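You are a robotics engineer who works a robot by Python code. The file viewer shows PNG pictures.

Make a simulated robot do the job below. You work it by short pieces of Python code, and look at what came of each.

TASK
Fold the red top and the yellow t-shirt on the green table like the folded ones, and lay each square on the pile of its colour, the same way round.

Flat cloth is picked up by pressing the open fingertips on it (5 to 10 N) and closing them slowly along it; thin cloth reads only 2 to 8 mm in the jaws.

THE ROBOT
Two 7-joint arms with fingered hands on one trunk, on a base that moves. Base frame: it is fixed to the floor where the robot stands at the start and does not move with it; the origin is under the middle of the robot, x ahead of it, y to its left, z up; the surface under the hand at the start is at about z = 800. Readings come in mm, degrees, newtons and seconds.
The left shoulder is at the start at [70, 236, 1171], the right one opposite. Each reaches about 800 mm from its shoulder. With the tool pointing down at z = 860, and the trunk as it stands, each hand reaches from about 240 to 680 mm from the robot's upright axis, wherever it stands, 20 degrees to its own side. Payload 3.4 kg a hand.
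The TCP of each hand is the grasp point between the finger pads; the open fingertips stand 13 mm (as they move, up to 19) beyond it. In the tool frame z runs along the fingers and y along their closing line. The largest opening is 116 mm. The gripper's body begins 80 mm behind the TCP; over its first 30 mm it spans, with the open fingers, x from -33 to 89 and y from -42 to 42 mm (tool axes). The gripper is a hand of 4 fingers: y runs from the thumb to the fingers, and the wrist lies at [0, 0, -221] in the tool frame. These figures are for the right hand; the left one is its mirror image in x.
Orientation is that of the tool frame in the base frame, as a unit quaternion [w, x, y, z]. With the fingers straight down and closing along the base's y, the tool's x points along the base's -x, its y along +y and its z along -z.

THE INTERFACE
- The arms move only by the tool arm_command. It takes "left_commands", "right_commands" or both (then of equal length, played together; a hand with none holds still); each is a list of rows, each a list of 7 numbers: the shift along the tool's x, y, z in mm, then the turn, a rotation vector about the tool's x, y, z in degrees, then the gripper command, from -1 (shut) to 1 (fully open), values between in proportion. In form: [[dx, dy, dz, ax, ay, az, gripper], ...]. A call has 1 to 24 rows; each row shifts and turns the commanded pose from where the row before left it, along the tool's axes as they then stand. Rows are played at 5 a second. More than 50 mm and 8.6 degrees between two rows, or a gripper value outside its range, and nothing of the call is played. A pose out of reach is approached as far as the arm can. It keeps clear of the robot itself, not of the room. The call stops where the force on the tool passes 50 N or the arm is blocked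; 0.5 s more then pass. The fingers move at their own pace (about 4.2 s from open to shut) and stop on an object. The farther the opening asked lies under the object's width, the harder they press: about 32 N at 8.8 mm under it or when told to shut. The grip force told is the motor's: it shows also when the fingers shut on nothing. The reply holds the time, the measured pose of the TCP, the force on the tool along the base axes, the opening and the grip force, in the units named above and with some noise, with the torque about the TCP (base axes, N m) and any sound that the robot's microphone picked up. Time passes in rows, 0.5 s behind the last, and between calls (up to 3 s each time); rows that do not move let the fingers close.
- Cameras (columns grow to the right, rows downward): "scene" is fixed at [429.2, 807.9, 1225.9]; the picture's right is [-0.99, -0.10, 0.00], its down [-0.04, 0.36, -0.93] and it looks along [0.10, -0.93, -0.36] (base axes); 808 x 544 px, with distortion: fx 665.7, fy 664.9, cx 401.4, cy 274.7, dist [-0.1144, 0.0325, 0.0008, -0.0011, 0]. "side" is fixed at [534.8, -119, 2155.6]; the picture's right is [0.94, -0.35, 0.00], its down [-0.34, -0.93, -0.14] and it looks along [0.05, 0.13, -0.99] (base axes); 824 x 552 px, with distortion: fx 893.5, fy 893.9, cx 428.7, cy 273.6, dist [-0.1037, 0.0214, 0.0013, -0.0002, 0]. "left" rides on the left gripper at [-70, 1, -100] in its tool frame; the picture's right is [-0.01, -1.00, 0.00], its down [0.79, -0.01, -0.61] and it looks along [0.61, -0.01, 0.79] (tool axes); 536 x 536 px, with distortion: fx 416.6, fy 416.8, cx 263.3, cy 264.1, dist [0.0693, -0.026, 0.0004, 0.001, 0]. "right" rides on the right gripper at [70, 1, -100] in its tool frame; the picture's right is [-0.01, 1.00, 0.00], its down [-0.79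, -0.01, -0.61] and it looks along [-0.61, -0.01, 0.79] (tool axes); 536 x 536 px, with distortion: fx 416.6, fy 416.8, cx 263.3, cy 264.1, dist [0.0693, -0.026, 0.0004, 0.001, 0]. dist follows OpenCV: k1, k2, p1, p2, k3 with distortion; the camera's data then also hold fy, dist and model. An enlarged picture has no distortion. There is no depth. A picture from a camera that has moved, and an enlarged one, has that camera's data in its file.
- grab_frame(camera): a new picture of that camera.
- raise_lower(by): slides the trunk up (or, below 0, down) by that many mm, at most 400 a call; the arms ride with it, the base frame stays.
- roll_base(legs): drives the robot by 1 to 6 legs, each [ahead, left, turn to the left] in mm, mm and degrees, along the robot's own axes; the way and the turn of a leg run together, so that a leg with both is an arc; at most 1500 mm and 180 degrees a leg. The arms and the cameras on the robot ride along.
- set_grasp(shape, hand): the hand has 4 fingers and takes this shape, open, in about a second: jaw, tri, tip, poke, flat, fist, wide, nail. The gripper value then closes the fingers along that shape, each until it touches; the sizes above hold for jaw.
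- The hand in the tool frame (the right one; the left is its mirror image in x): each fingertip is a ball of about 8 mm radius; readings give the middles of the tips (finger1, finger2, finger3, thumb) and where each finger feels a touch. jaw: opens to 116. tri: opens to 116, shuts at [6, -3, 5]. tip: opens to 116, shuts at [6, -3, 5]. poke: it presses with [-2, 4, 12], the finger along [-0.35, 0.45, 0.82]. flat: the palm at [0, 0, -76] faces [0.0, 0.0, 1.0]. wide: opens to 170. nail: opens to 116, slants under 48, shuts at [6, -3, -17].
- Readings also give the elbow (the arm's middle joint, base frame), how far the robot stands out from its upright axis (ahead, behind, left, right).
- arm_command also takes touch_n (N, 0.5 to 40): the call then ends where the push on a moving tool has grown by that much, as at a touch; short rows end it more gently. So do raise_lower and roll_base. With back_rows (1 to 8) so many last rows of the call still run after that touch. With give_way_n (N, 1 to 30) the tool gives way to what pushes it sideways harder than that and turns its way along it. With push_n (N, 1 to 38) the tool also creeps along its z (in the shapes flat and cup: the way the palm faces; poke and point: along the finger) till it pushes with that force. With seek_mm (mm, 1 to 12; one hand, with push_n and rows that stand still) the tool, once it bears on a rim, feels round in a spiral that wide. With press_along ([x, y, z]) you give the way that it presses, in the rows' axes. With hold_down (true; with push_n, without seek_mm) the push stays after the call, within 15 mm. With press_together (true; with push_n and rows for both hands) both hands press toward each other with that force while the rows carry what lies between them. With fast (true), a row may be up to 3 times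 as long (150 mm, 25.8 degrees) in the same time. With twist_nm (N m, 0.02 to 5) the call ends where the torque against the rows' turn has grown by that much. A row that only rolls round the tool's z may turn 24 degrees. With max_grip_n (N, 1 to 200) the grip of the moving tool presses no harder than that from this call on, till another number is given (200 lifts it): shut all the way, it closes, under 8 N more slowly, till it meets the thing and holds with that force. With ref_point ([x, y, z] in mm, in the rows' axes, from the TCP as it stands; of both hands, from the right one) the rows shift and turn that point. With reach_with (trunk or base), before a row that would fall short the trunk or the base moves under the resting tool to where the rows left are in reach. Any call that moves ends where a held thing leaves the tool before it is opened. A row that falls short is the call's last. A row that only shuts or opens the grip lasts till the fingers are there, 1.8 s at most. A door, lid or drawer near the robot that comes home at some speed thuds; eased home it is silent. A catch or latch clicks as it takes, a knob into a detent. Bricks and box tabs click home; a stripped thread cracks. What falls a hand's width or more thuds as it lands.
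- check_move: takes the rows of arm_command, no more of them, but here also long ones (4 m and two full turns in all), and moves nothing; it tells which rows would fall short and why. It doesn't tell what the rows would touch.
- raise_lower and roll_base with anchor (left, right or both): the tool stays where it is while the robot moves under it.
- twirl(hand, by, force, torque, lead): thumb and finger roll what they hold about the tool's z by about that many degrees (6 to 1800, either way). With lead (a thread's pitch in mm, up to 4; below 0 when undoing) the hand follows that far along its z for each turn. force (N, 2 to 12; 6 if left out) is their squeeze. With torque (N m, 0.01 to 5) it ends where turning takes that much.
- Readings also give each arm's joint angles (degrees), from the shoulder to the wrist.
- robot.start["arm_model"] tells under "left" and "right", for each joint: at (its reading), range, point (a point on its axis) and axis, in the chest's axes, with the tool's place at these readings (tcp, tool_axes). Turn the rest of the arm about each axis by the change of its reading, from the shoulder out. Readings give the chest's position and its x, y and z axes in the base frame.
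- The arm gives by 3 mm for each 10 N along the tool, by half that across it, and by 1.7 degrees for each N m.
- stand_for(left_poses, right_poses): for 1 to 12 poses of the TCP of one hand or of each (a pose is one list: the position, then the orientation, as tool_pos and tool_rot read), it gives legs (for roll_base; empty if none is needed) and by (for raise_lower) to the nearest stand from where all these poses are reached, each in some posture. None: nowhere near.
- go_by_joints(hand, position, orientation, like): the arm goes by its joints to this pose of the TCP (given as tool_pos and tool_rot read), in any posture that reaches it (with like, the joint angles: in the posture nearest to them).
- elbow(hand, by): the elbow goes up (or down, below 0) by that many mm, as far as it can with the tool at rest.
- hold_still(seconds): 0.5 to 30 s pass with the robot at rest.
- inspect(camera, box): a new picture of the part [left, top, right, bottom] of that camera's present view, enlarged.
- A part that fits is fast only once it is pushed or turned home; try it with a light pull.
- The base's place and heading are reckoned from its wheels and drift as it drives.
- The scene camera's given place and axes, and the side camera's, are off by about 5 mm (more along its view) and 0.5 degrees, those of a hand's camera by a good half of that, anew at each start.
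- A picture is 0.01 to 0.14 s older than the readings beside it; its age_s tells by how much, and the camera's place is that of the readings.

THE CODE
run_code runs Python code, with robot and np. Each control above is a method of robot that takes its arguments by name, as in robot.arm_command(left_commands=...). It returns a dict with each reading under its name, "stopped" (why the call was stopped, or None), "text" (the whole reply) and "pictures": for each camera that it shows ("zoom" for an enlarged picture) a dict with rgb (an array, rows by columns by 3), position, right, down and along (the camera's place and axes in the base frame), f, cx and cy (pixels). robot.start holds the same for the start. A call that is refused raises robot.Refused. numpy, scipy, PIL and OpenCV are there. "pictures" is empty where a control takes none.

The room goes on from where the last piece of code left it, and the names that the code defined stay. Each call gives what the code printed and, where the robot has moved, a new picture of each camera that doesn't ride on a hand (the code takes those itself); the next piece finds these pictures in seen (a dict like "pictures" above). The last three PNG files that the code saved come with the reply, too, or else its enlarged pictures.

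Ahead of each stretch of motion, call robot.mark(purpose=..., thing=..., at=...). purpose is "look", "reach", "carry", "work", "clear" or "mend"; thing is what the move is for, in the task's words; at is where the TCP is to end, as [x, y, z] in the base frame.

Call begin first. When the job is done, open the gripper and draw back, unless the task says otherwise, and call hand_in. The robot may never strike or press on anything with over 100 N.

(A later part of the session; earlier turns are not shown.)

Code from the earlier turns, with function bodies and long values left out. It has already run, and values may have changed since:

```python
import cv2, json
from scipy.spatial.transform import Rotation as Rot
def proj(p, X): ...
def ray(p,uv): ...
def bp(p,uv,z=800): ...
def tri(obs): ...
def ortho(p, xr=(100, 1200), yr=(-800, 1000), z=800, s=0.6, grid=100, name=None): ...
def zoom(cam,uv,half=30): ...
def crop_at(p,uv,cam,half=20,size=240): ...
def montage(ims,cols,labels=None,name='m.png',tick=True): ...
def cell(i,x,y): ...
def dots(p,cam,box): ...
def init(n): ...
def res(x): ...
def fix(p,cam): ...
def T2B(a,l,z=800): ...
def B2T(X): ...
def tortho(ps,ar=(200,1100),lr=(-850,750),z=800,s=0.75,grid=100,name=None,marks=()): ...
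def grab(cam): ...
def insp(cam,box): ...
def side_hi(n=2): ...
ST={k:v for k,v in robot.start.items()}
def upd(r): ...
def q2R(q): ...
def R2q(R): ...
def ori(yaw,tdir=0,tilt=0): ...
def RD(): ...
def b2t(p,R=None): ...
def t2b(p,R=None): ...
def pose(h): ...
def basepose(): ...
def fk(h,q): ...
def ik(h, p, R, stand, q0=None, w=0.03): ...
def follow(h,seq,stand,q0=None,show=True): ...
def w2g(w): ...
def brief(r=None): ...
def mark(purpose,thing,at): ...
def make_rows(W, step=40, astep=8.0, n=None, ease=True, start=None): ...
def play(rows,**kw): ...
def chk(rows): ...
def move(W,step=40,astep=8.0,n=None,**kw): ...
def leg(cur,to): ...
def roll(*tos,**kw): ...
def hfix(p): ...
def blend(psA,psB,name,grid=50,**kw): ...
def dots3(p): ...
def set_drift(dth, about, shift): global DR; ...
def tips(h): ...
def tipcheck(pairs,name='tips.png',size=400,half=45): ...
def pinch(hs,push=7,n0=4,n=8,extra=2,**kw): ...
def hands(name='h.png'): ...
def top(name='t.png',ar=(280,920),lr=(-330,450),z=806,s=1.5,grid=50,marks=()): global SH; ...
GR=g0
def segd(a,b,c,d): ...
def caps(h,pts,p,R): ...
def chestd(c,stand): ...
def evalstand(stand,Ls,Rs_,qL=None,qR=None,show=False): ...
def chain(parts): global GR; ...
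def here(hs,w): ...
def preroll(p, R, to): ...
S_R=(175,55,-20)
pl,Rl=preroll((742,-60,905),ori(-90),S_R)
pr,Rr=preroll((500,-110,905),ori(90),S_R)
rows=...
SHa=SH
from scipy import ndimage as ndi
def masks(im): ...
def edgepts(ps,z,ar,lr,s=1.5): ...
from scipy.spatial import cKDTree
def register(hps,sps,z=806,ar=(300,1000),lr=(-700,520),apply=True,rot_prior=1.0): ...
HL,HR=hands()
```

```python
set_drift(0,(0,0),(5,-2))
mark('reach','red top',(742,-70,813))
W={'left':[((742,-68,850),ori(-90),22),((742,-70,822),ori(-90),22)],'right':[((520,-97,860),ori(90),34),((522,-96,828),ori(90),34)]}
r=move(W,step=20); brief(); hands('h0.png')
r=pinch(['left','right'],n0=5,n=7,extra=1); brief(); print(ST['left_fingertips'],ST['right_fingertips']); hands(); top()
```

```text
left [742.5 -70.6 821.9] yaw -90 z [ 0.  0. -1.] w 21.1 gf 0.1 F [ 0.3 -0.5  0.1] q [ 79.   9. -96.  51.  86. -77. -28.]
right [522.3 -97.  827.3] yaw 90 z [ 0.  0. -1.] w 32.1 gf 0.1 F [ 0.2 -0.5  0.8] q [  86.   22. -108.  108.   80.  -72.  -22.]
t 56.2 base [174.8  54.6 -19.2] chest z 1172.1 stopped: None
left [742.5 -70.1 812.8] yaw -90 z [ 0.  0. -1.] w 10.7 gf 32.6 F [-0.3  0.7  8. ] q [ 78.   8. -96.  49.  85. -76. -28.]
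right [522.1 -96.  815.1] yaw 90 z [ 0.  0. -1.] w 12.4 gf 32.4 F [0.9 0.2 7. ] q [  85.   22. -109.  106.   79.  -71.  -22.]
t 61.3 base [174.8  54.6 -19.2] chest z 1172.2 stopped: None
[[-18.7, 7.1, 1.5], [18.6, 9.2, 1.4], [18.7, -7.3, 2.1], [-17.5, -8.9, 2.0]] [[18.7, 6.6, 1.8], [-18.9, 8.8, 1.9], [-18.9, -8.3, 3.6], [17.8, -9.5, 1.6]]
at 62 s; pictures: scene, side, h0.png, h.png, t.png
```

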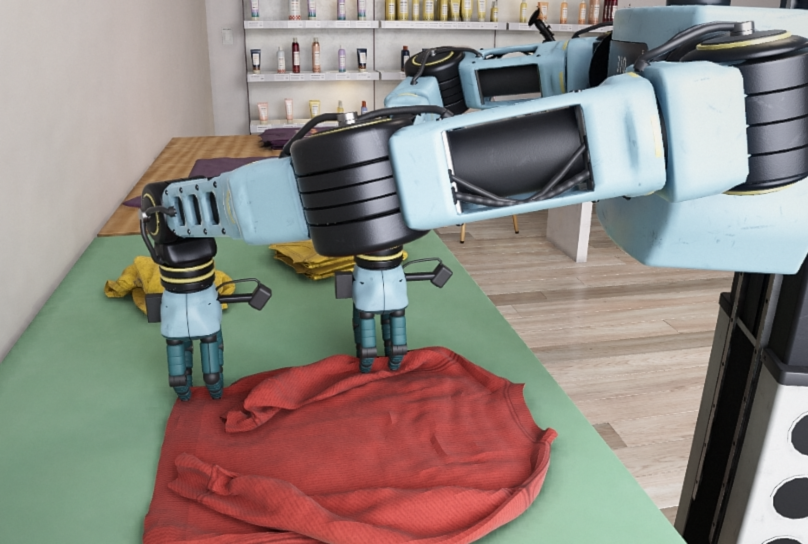

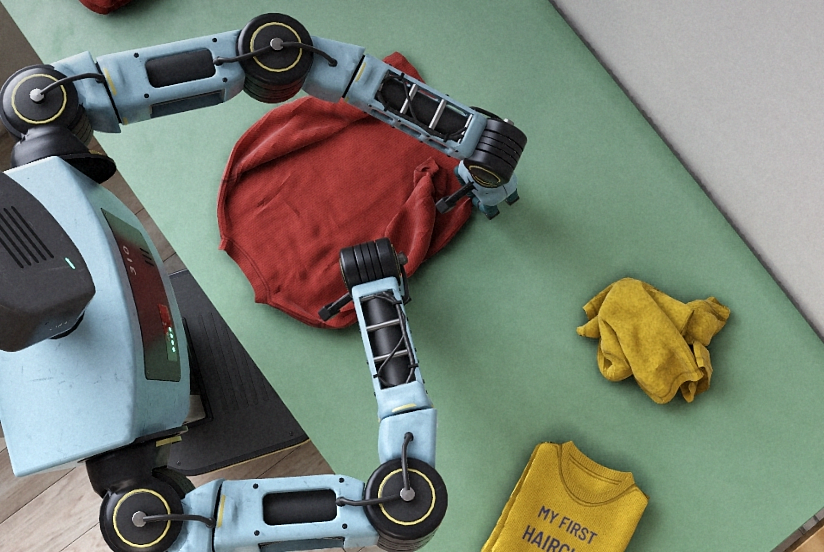

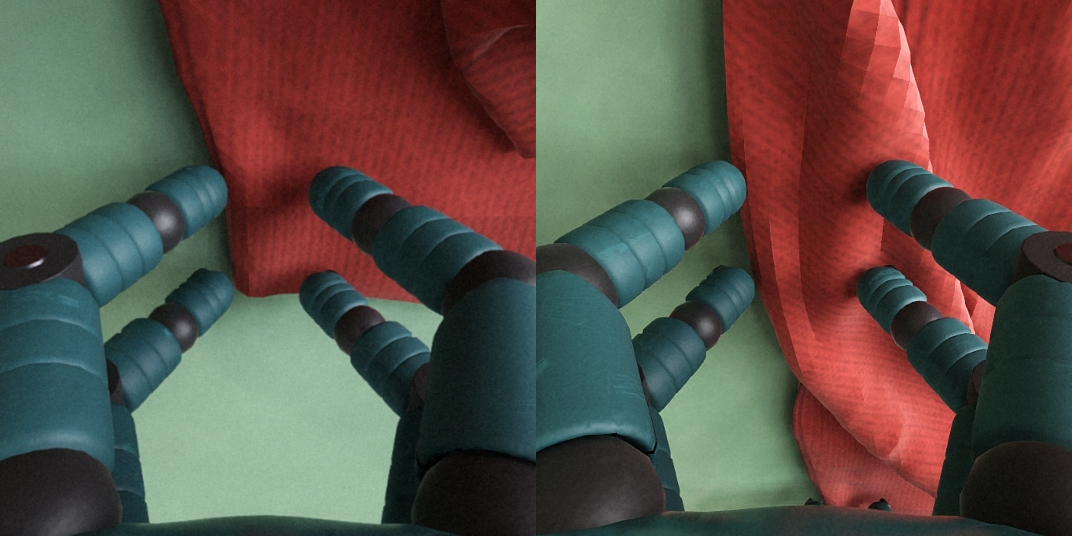

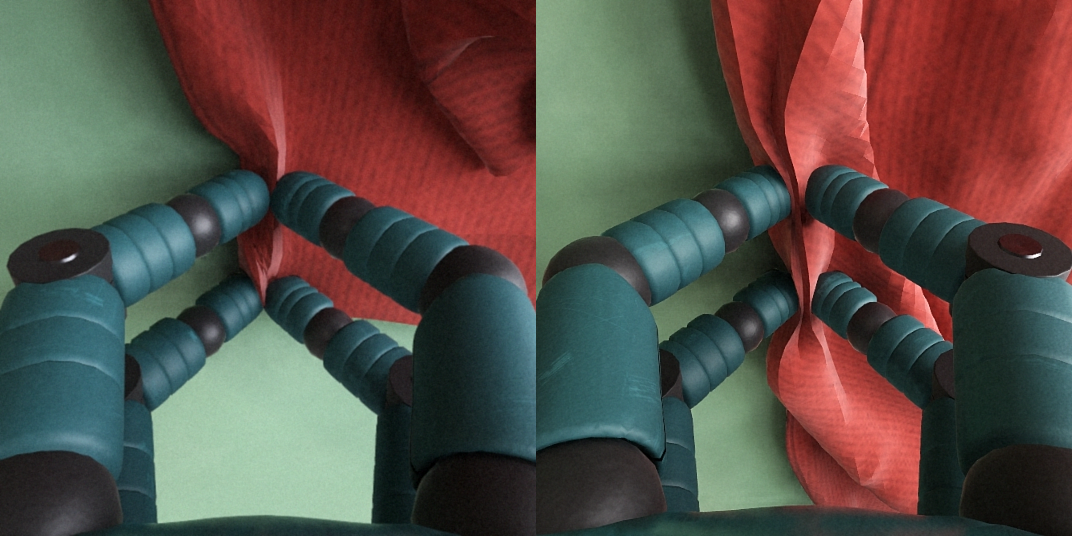

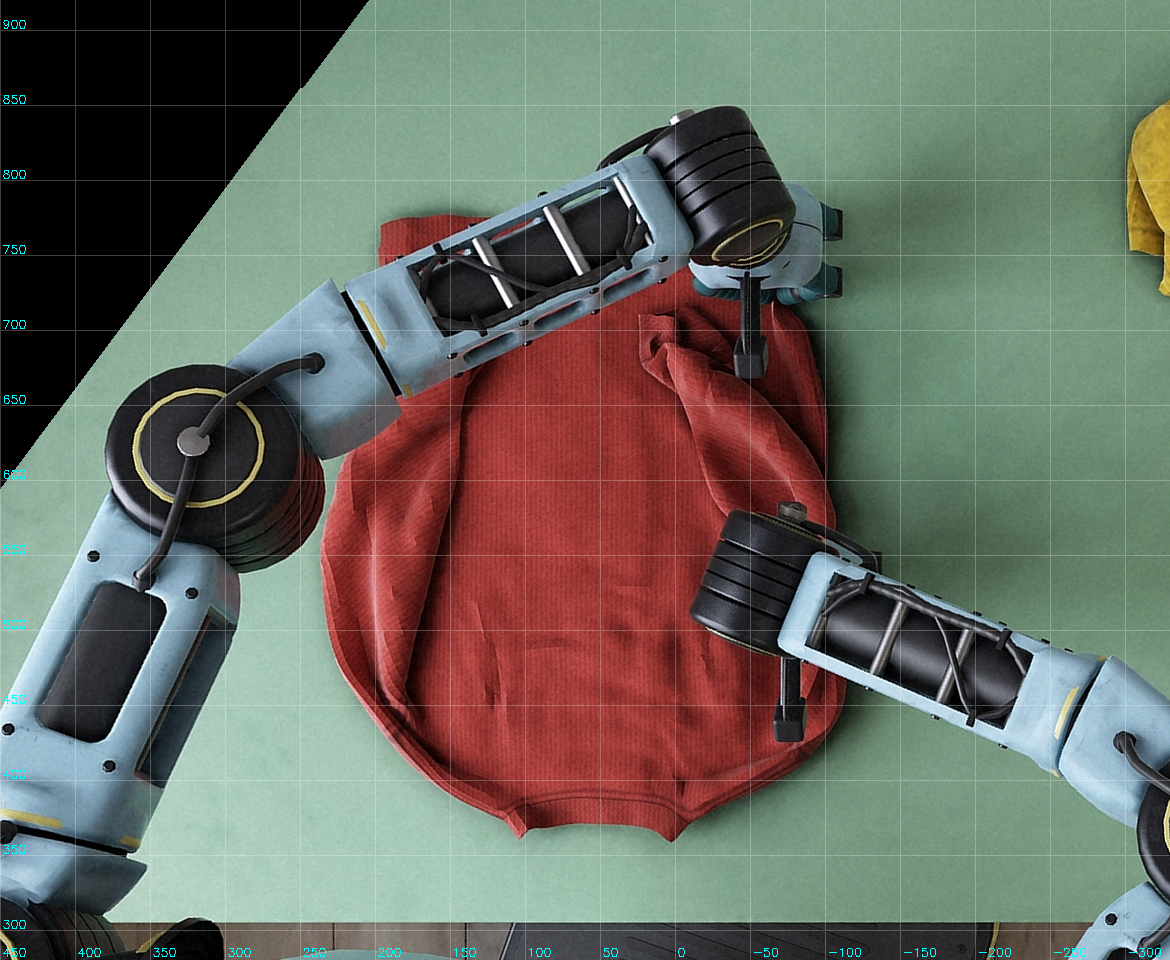

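```python
mark('work','red top',(742,-10,826))
W={'left':[((742,-63,842),ori(-90,-90,3)),((742,-38,862),ori(-90,-90,12)),((742,-15,848),ori(-90,-90,22)),((742,-8,828),ori(-90,-90,26))],
   'right':[((522,-84,856),ori(90,-90,3)),((522,-42,880),ori(90,-90,10)),((522,-7,860),ori(90,-90,18)),((522,2,834),ori(90,-90,22))]}
rows,_=make_rows(W,step=13); chk(rows)
r=play(rows); brief(); hands(); top()
```

```text
13 rows; every row is in reach
left fingertips at the last pose, as now bent (base frame): [[695.0, 194.0, 826.0], [732.0, 204.0, 826.0], [728.0, 217.0, 820.0], [692.0, 208.0, 819.0]]
right fingertips at the last pose, as now bent (base frame): [[479.0, 153.0, 827.0], [515.0, 165.0, 826.0], [520.0, 149.0, 832.0], [484.0, 138.0, 833.0]]
left [742.3  -8.4 825.2] yaw -90 z [-0.01 -0.43 -0.9 ] w 10.7 gf 31.8 F [-1.1  0.1  0.6] q [ 70.  41. -87.  81.  92. -56. -35.]
right [523.4   2.4 832. ] yaw 90 z [-0.   -0.38 -0.92] w 12.2 gf 31.9 F [ 0.6 -0.8 -0.1] q [  86.  -15. -111.   82.   85.  -91.  -10.]
t 66.1 base [174.8  54.6 -19.2] chest z 1172.4 stopped: None
at 66 s; pictures: scene, side, h.png, t.png
```

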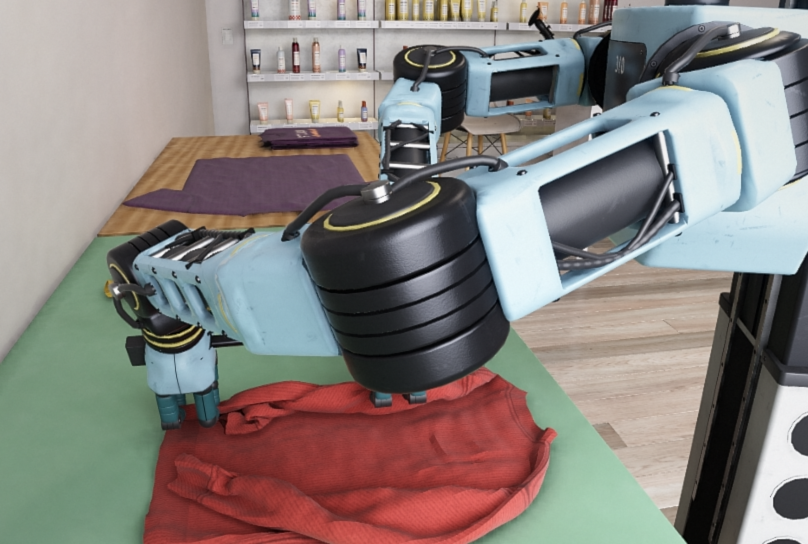

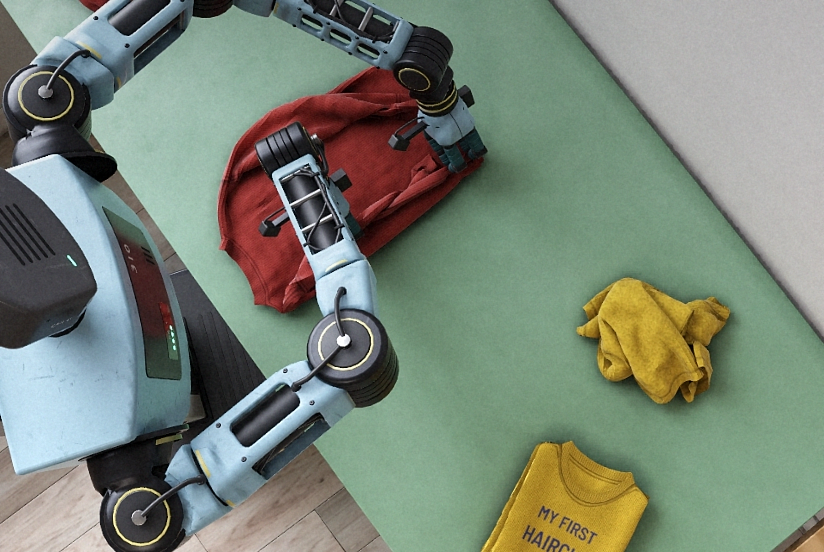

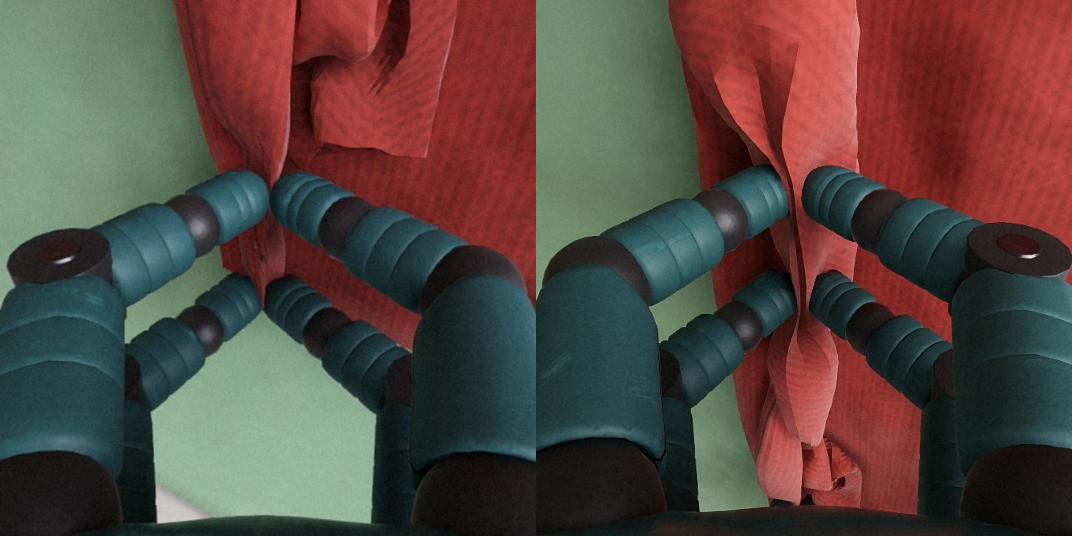

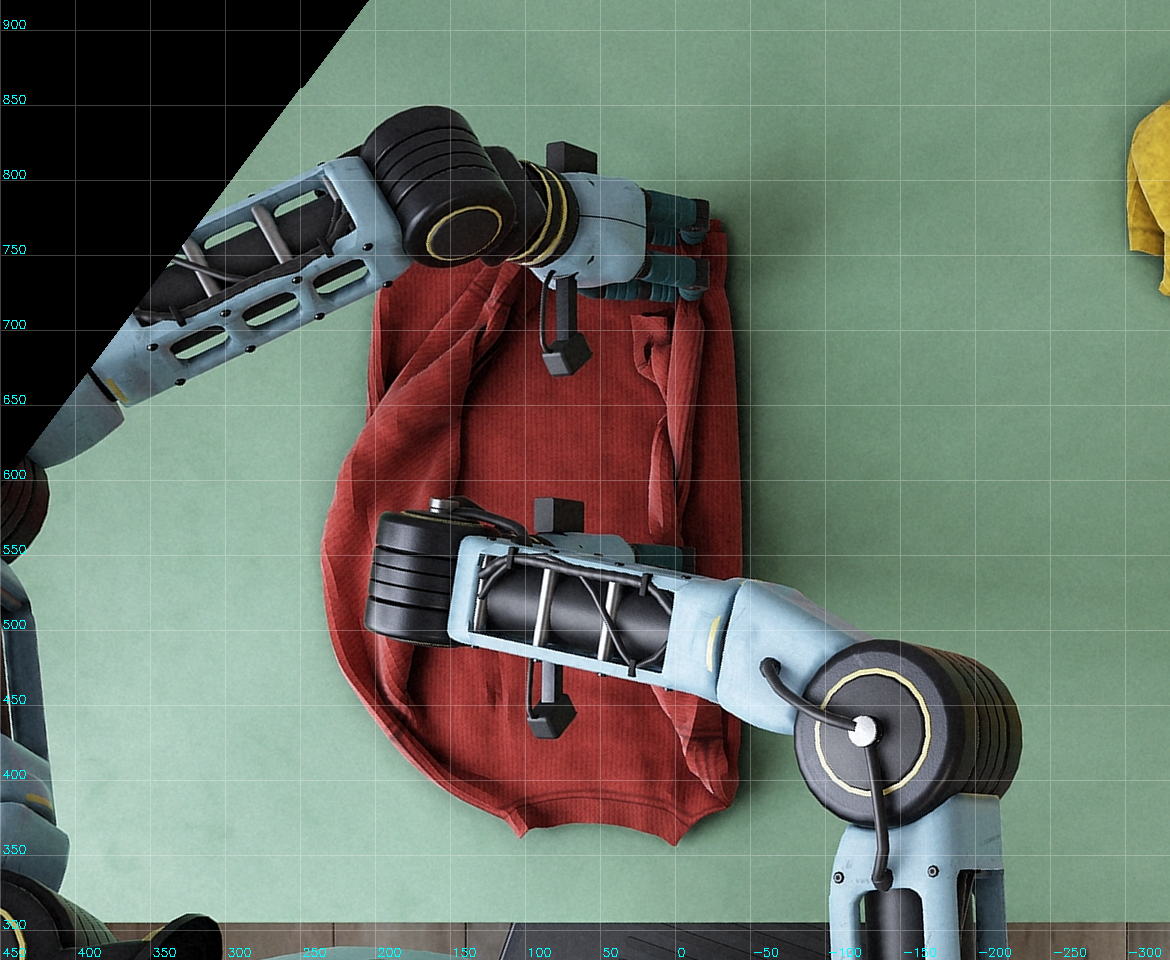

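```python
S_L=(175,175,-19.2)
mark('clear','red top',(742,60,895))
pl,Rl=preroll((742,180,895),ori(-90),S_L); pr,Rr=preroll((522,205,900),ori(90),S_L)
rows=chain([({'left':[((742,-6,824),ori(-90,-90,26))],'right':[((523,9,830),ori(90,-90,22))]},dict(n=1)),
 ({'left':[((742,2,825),ori(-90,-90,26),24)],'right':[((523,18,831),ori(90,-90,21),28)]},dict(n=5,ease=False)),
 ({'left':[((742,22,828),ori(-90,-90,22),24),((742,42,860),ori(-90,-90,10),22),(pl,Rl,22)],'right':[((523,40,835),ori(90,-90,14),28),((523,62,868),ori(90,-90,5),32),(pr,Rr,34)]},dict(step=16))])
chk(rows); r=play(rows); brief()
mark('reach','red top',(742,180,895))
r=roll(S_L); brief(); HL,HR=hands(); top()
tipcheck([('left','scene'),('left','side'),('right','scene'),('right','side')])
```

```text
13 rows; every row is in reach
left fingertips at the last pose, as now bent (base frame): [[675.0, 260.0, 892.0], [711.0, 270.0, 891.0], [707.0, 284.0, 892.0], [671.0, 274.0, 892.0]]
right fingertips at the last pose, as now bent (base frame): [[454.0, 231.0, 899.0], [490.0, 243.0, 898.0], [495.0, 228.0, 897.0], [460.0, 215.0, 897.0]]
left [741.8  60.2 894.3] yaw -90 z [ 0.01 -0.   -1.  ] w 22.2 gf 0.1 F [-0.1 -1.  -0.9] q [ 84.  40. -91.  85.  85. -84. -25.]
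right [521.5  84.1 899.9] yaw 90 z [-0.  0. -1.] w 32.4 gf 0.1 F [-0.  -0.1  0. ] q [ 87. -10. -96.  89.  87. -84. -10.]
t 69.2 base [174.8  54.6 -19.2] chest z 1172.4 stopped: None
left [741.2 179.2 894.4] yaw -90 z [ 0.01 -0.   -1.  ] w 22.2 gf 0.0 F [-0.7 -0.9 -0.6] q [ 84.  40. -91.  85.  85. -84. -25.]
right [521.2 202.9 899.8] yaw 90 z [-0.  0. -1.] w 32.4 gf 0.0 F [0.2 0.  0.2] q [ 87. -10. -97.  89.  87. -84. -10.]
t 71.4 base [173.  175.2 -19. ] chest z 1174.6 stopped: None
at 71 s; pictures: scene, side, h.png, t.png, tips.png
```

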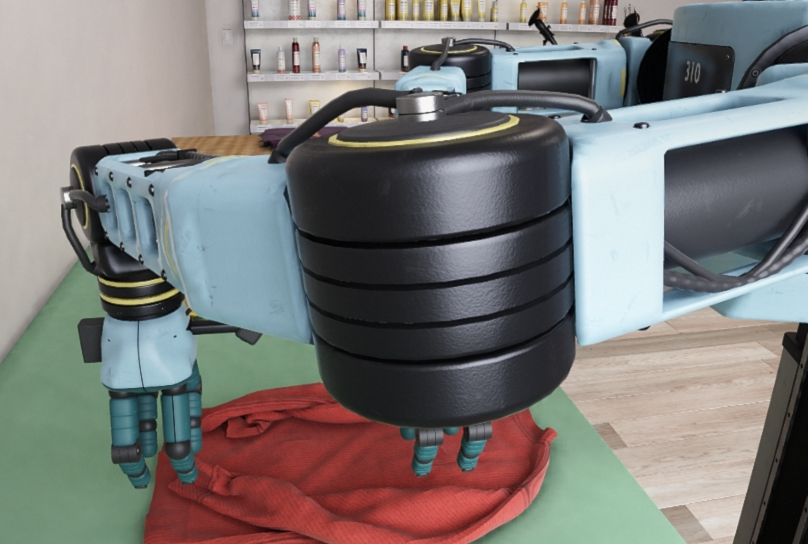

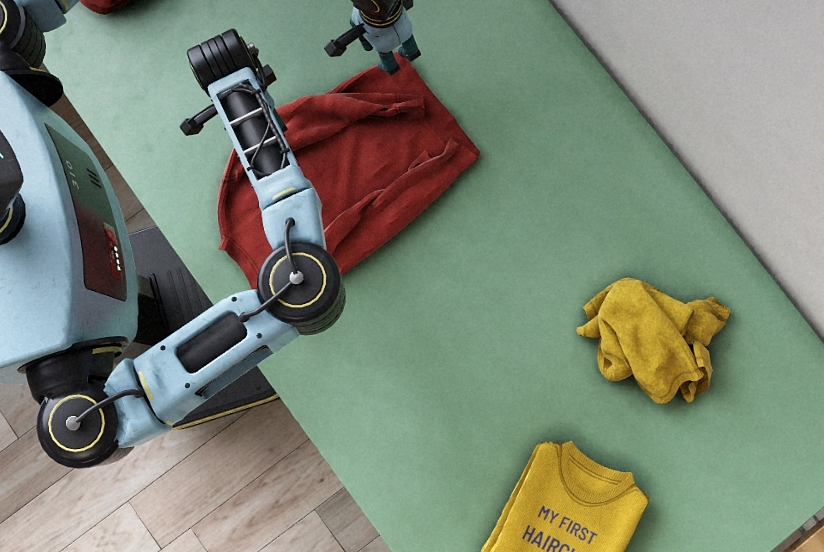

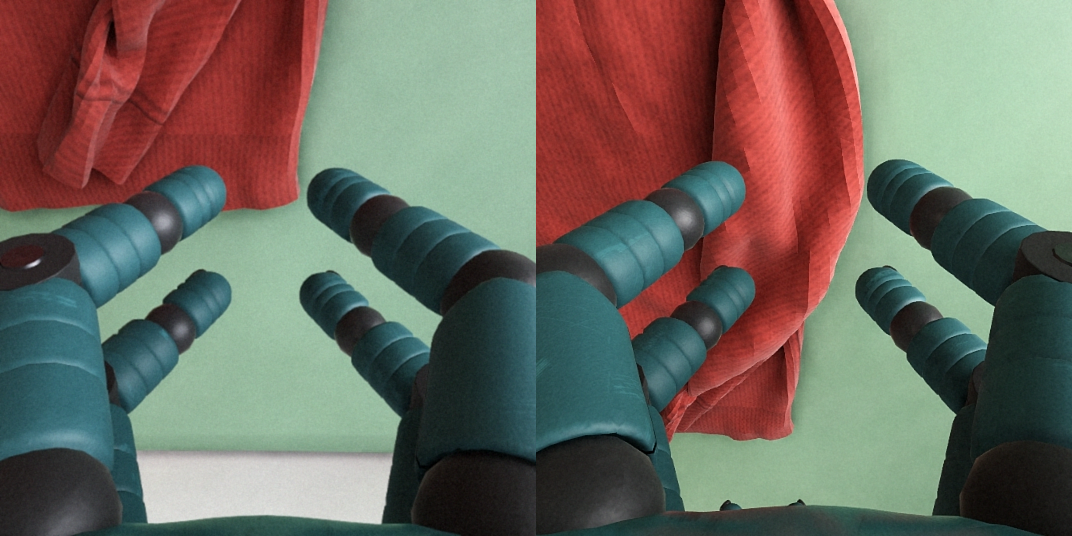

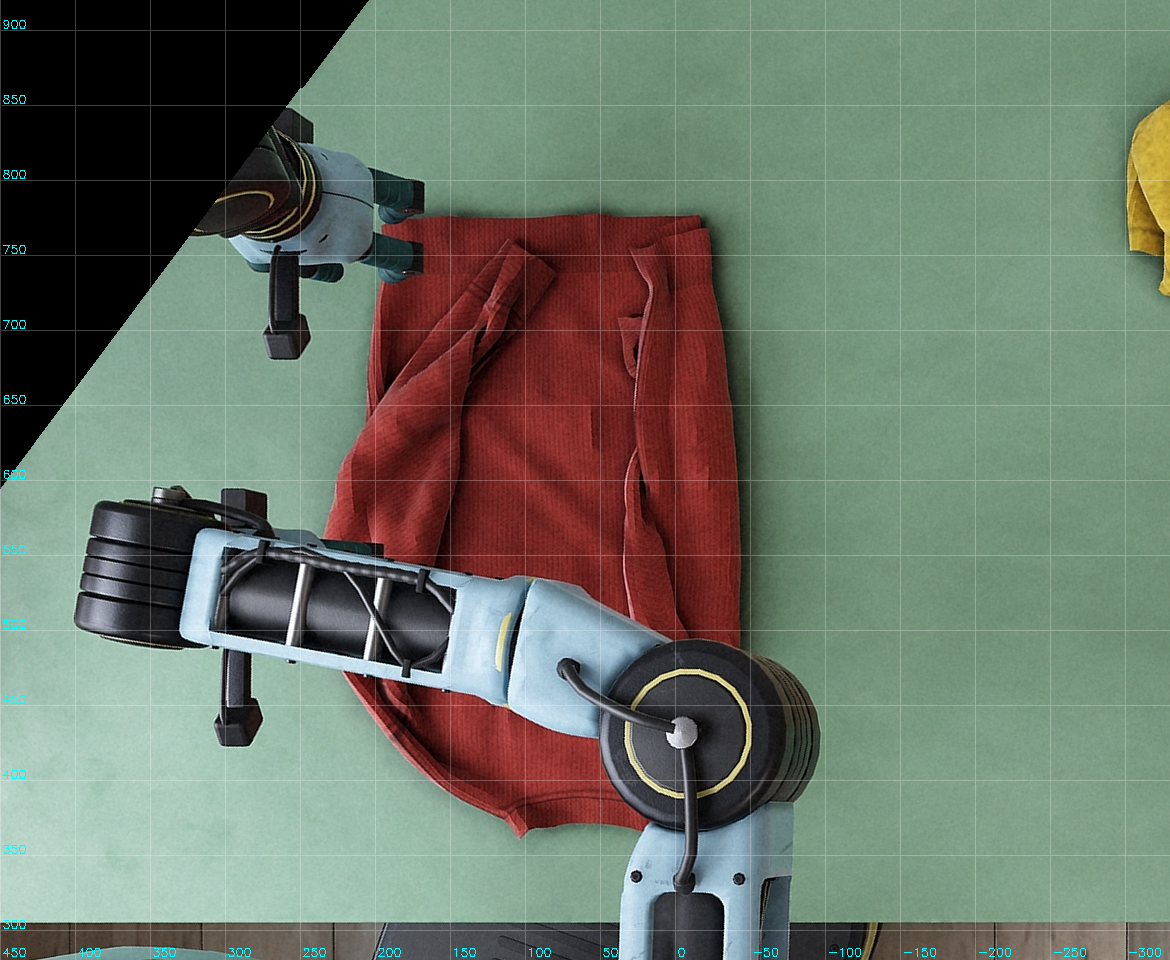

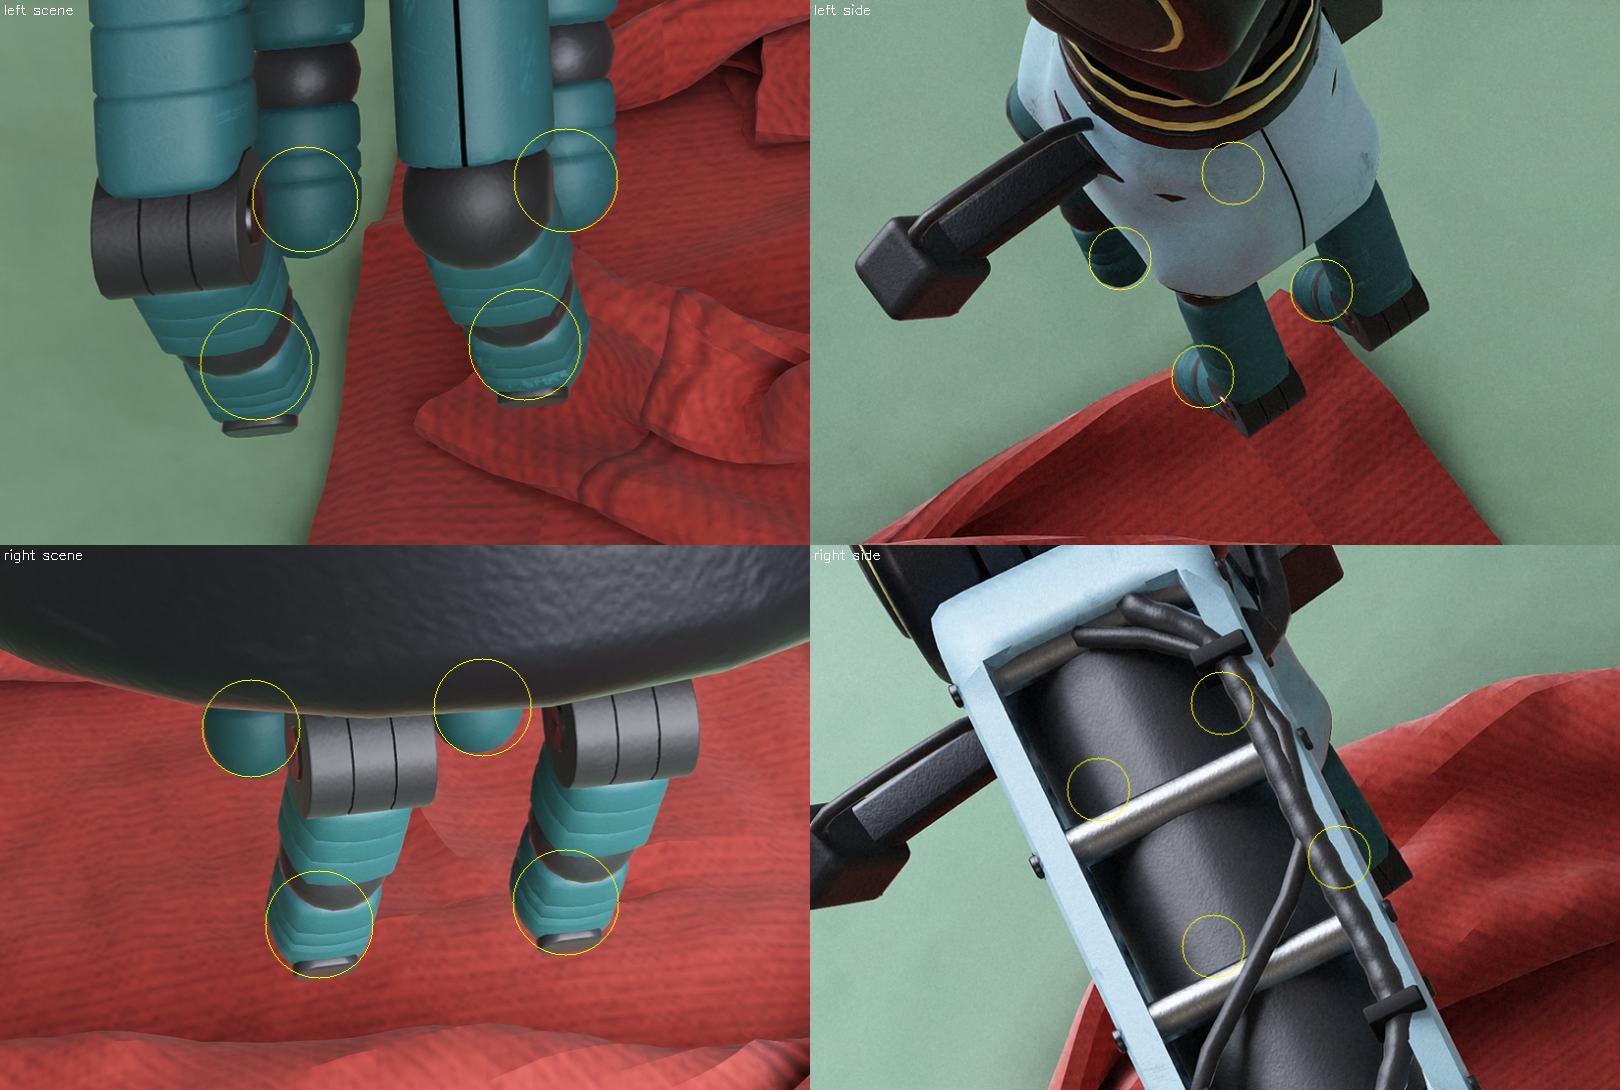

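```python
for p,uv in [(HL,(299,150)),(HL,(298,200)),(HR,(324,100)),(HR,(326,150)),(HR,(325,200)),(HR,(312,250))]:
    print(np.round(B2T(bp(p,uv,808)),1))
mark('reach','red top',(742,182,813))
W={'left':[((742,181,850),ori(-90),22),((742,182,822),ori(-90),22)],'right':[((524,208,860),ori(90),36),((526,209,828),ori(90),36)]}
rows,_=make_rows(W,step=20); chk(rows); r=play(rows); brief(); hands('h0.png');
```

```text
[748.4 194.5 808. ]
[774.4 195.5 808. ]
[507.4 230.1 808. ]
[530.2 233.1 808. ]
[557.  234.9 808. ]
[588.6 230.3 808. ]
5 rows; every row is in reach
left fingertips at the last pose, as now bent (base frame): [[644.0, 365.0, 817.0], [680.0, 376.0, 818.0], [669.0, 412.0, 817.0], [634.0, 401.0, 817.0]]
right fingertips at the last pose, as now bent (base frame): [[417.0, 370.0, 823.0], [454.0, 380.0, 823.0], [468.0, 333.0, 823.0], [432.0, 323.0, 823.0]]
left [742.3 181.6 821.7] yaw -90 z [-0. -0. -1.] w 22.2 gf 0.1 F [-0.2 -0.6  0.4] q [ 76.  37. -93.  80.  81. -77. -27.]
right [526.1 208.3 828.1] yaw 90 z [ 0. -0. -1.] w 34.2 gf 0.0 F [-0.4 -0.2  0.8] q [  80.  -13. -104.   82.   81.  -77.  -12.]
t 72.8 base [173.1 175.3 -19. ] chest z 1174.6 stopped: None
at 73 s; pictures: scene, side, h0.png
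```

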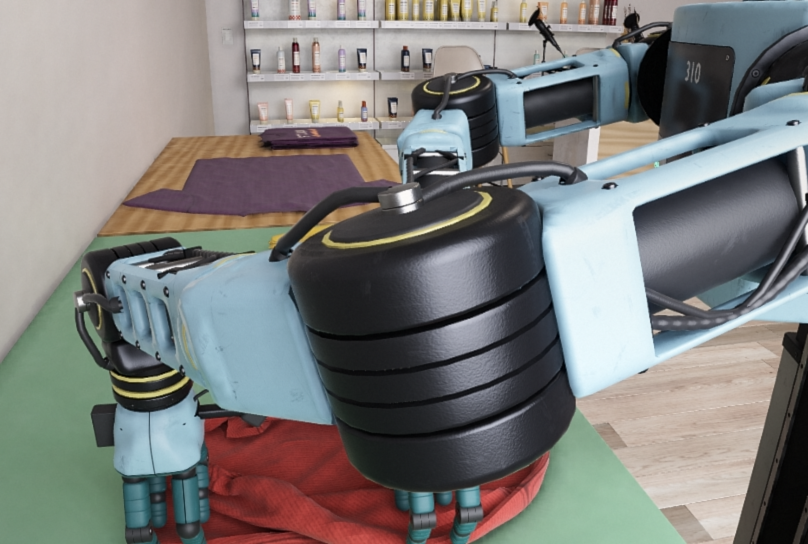

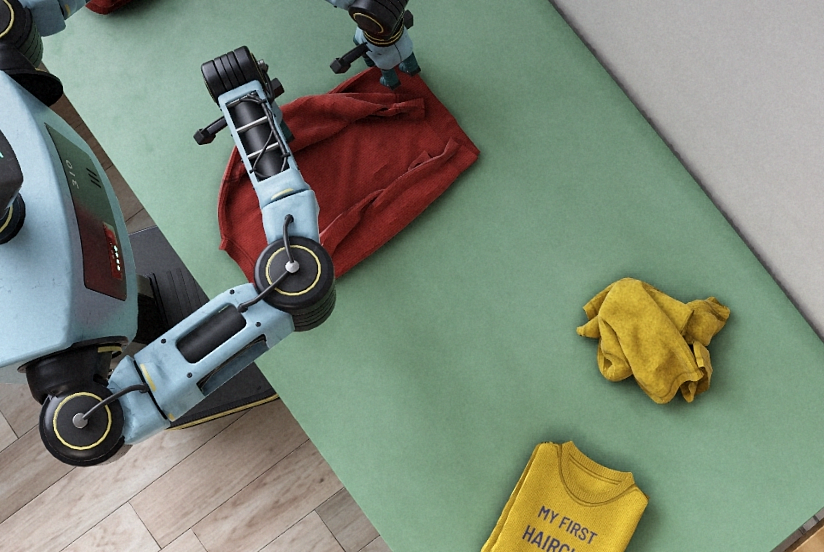

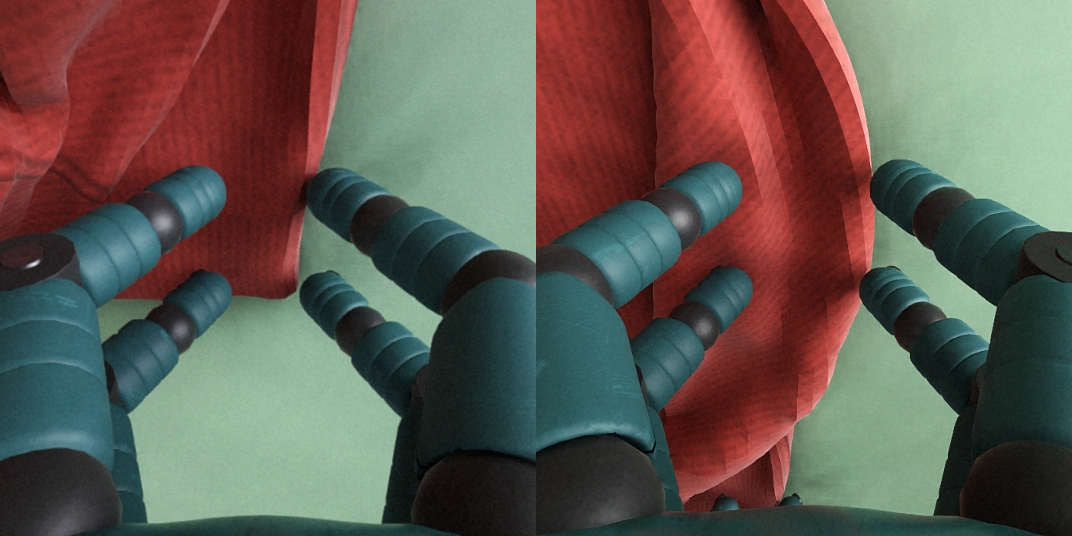

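```python
r=pinch(['left','right'],n0=5,n=7,extra=1); brief(); print(ST['left_fingertips'],ST['right_fingertips'])
if min(ST['left_width'],ST['right_width'])>6:
    mark('work','red top',(742,127,826))
    W={'left':[((742,176,840),ori(-90,90,3)),((742,154,858),ori(-90,90,11)),((742,133,846),ori(-90,90,20)),((742,127,827),ori(-90,90,23))],
       'right':[((526,196,858),ori(90,90,3)),((526,151,884),ori(90,90,10)),((526,110,862),ori(90,90,18)),((526,99,832),ori(90,90,22))]}
    rows,_=make_rows(W,step=13); chk(rows)
    r=play(rows); brief()
hands(); top()
```

```text
left [741.7 180.9 813.3] yaw -90 z [ 0. -0. -1.] w 7.9 gf 31.5 F [ 0.2 -1.6  7.7] q [ 75.  37. -93.  79.  80. -76. -27.]
right [525.2 208.5 813.1] yaw 90 z [ 0. -0. -1.] w 10.9 gf 31.8 F [-0.1 -0.8  5.8] q [  78.  -13. -105.   80.   80.  -76.  -13.]
t 79.4 base [173.  175.2 -19. ] chest z 1174.6 stopped: None
[[-18.8, 5.0, 1.9], [19.2, 6.6, 2.9], [19.3, -8.6, 4.0], [-17.6, -9.7, 3.0]] [[18.8, 6.3, 2.0], [-18.7, 7.9, 3.4], [-18.4, -7.6, 2.6], [17.5, -8.5, 2.2]]
14 rows; every row is in reach
left fingertips at the last pose, as now bent (base frame): [[655.0, 327.0, 819.0], [692.0, 337.0, 818.0], [688.0, 352.0, 823.0], [652.0, 342.0, 824.0]]
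right fingertips at the last pose, as now bent (base frame): [[454.0, 248.0, 829.0], [490.0, 261.0, 829.0], [494.0, 247.0, 824.0], [459.0, 235.0, 824.0]]
left [742.6 128.1 822.9] yaw -90 z [-0.    0.4  -0.92] w 8.1 gf 32.1 F [ 0.6 -0.7 -0.3] q [ 78.   5. -99.  45.  77. -95. -29.]
right [526.1  98.3 829.2] yaw 90 z [-0.    0.38 -0.93] w 10.9 gf 31.8 F [-1.4  0.1  1.1] q [ 74.  25. -98. 106.  82. -61. -29.]
t 83.5 base [173.  175.2 -19. ] chest z 1174.0 stopped: None
at 84 s; pictures: scene, side, h.png, t.png
```

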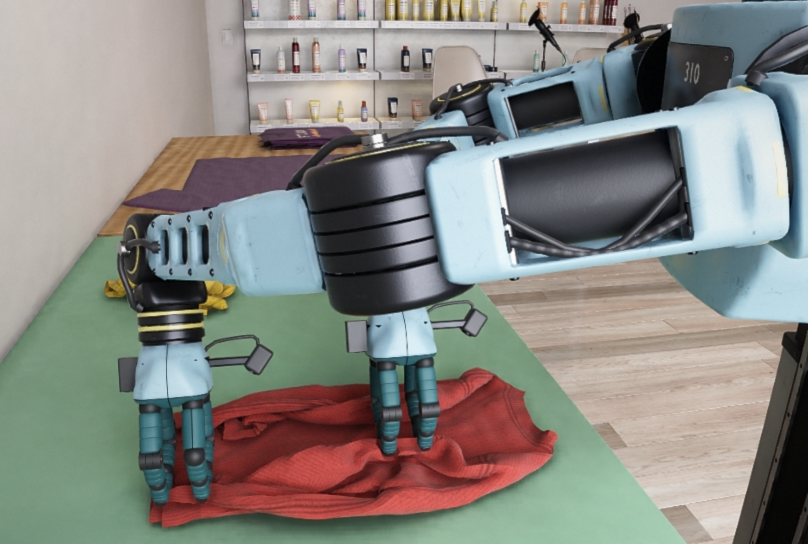

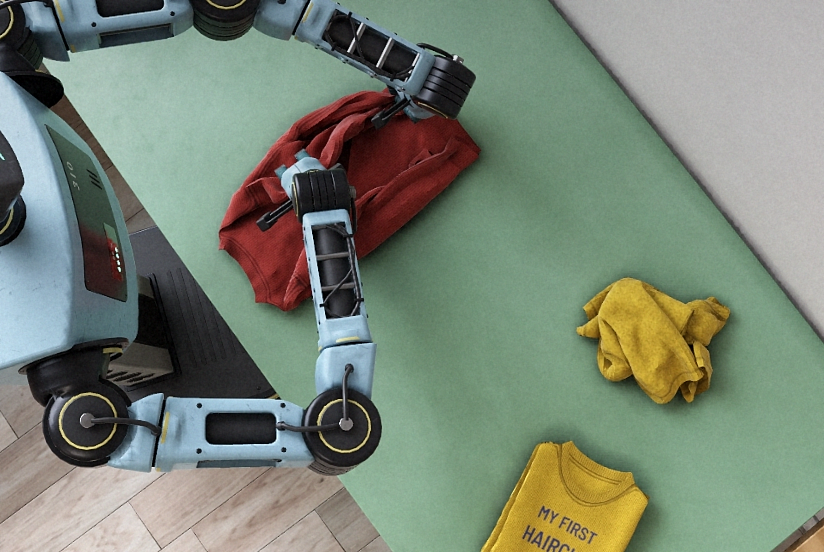

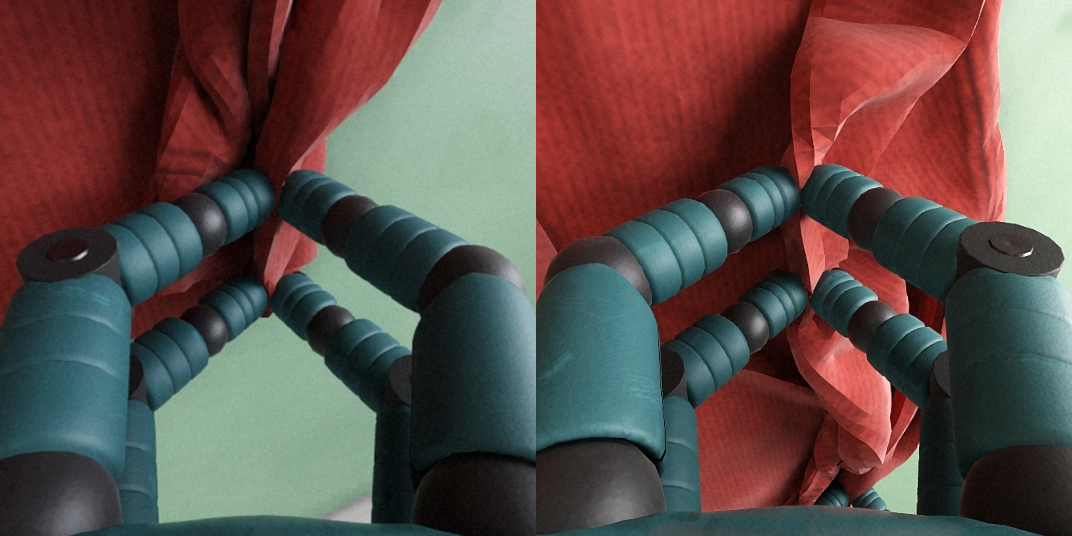

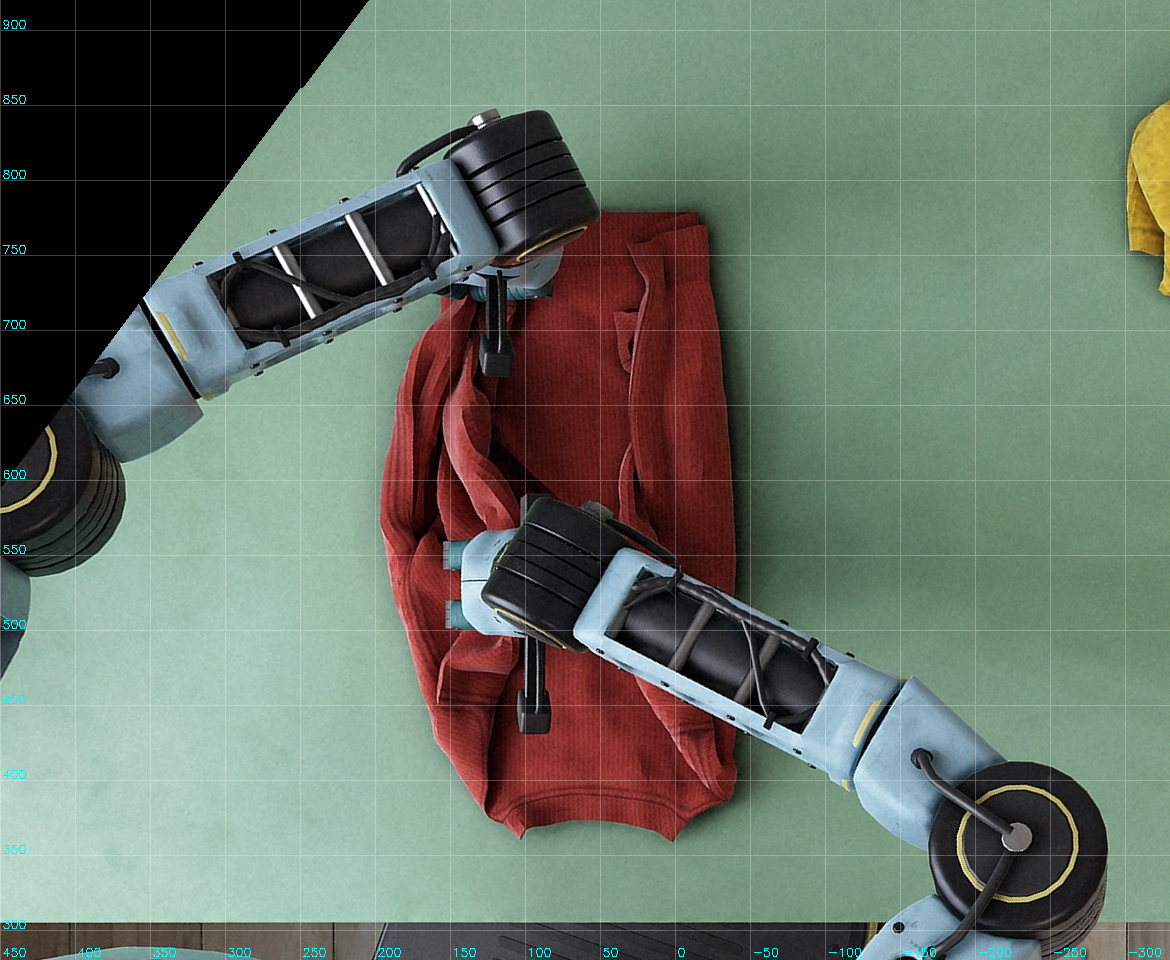

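```python
mark('clear','red top',(600,165,890))
rows=chain([({'left':[((742,120,824),ori(-90,90,23),22)],'right':[((526,90,830),ori(90,90,21),28)]},dict(n=5,ease=False)),
 ({'left':[((742,110,830),ori(-90,90,20),24),((735,108,870),ori(-90,90,10),26),((670,140,900),ori(-90,90,3),30),((600,170,895),ori(-90),32)],
   'right':[((526,76,836),ori(90,90,18),28),((520,55,878),ori(92,90,10),30),((480,-40,910),ori(105,90,3),30),((450,-130,915),ori(120),30)]},dict(step=28))])
chk(rows); r=play(rows); brief(); HL,HR=hands(); top()
```

```text
15 rows; every row is in reach
left fingertips at the last pose, as now bent (base frame): [[507.0, 325.0, 893.0], [544.0, 335.0, 892.0], [539.0, 350.0, 891.0], [504.0, 341.0, 892.0]]
right fingertips at the last pose, as now bent (base frame): [[449.0, -3.0, 912.0], [473.0, 27.0, 912.0], [484.0, 15.0, 912.0], [460.0, -13.0, 912.0]]
left [599.  170.5 895.5] yaw -90 z [-0. -0. -1.] w 30.3 gf 0.2 F [ 0.4 -0.5 -0.1] q [ 80.  47. -90. 118.  81. -87.   0.]
right [ 449.8 -129.2  915.2] yaw 119 z [-0. -0. -1.] w 29.5 gf 0.0 F [-0.5  0.2  0.1] q [  92.   62. -100.  131.   85.  -83.  -70.]
t 88.7 base [173.1 175.3 -19. ] chest z 1175.2 stopped: None
at 89 s; pictures: scene, side, h.png, t.png
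```

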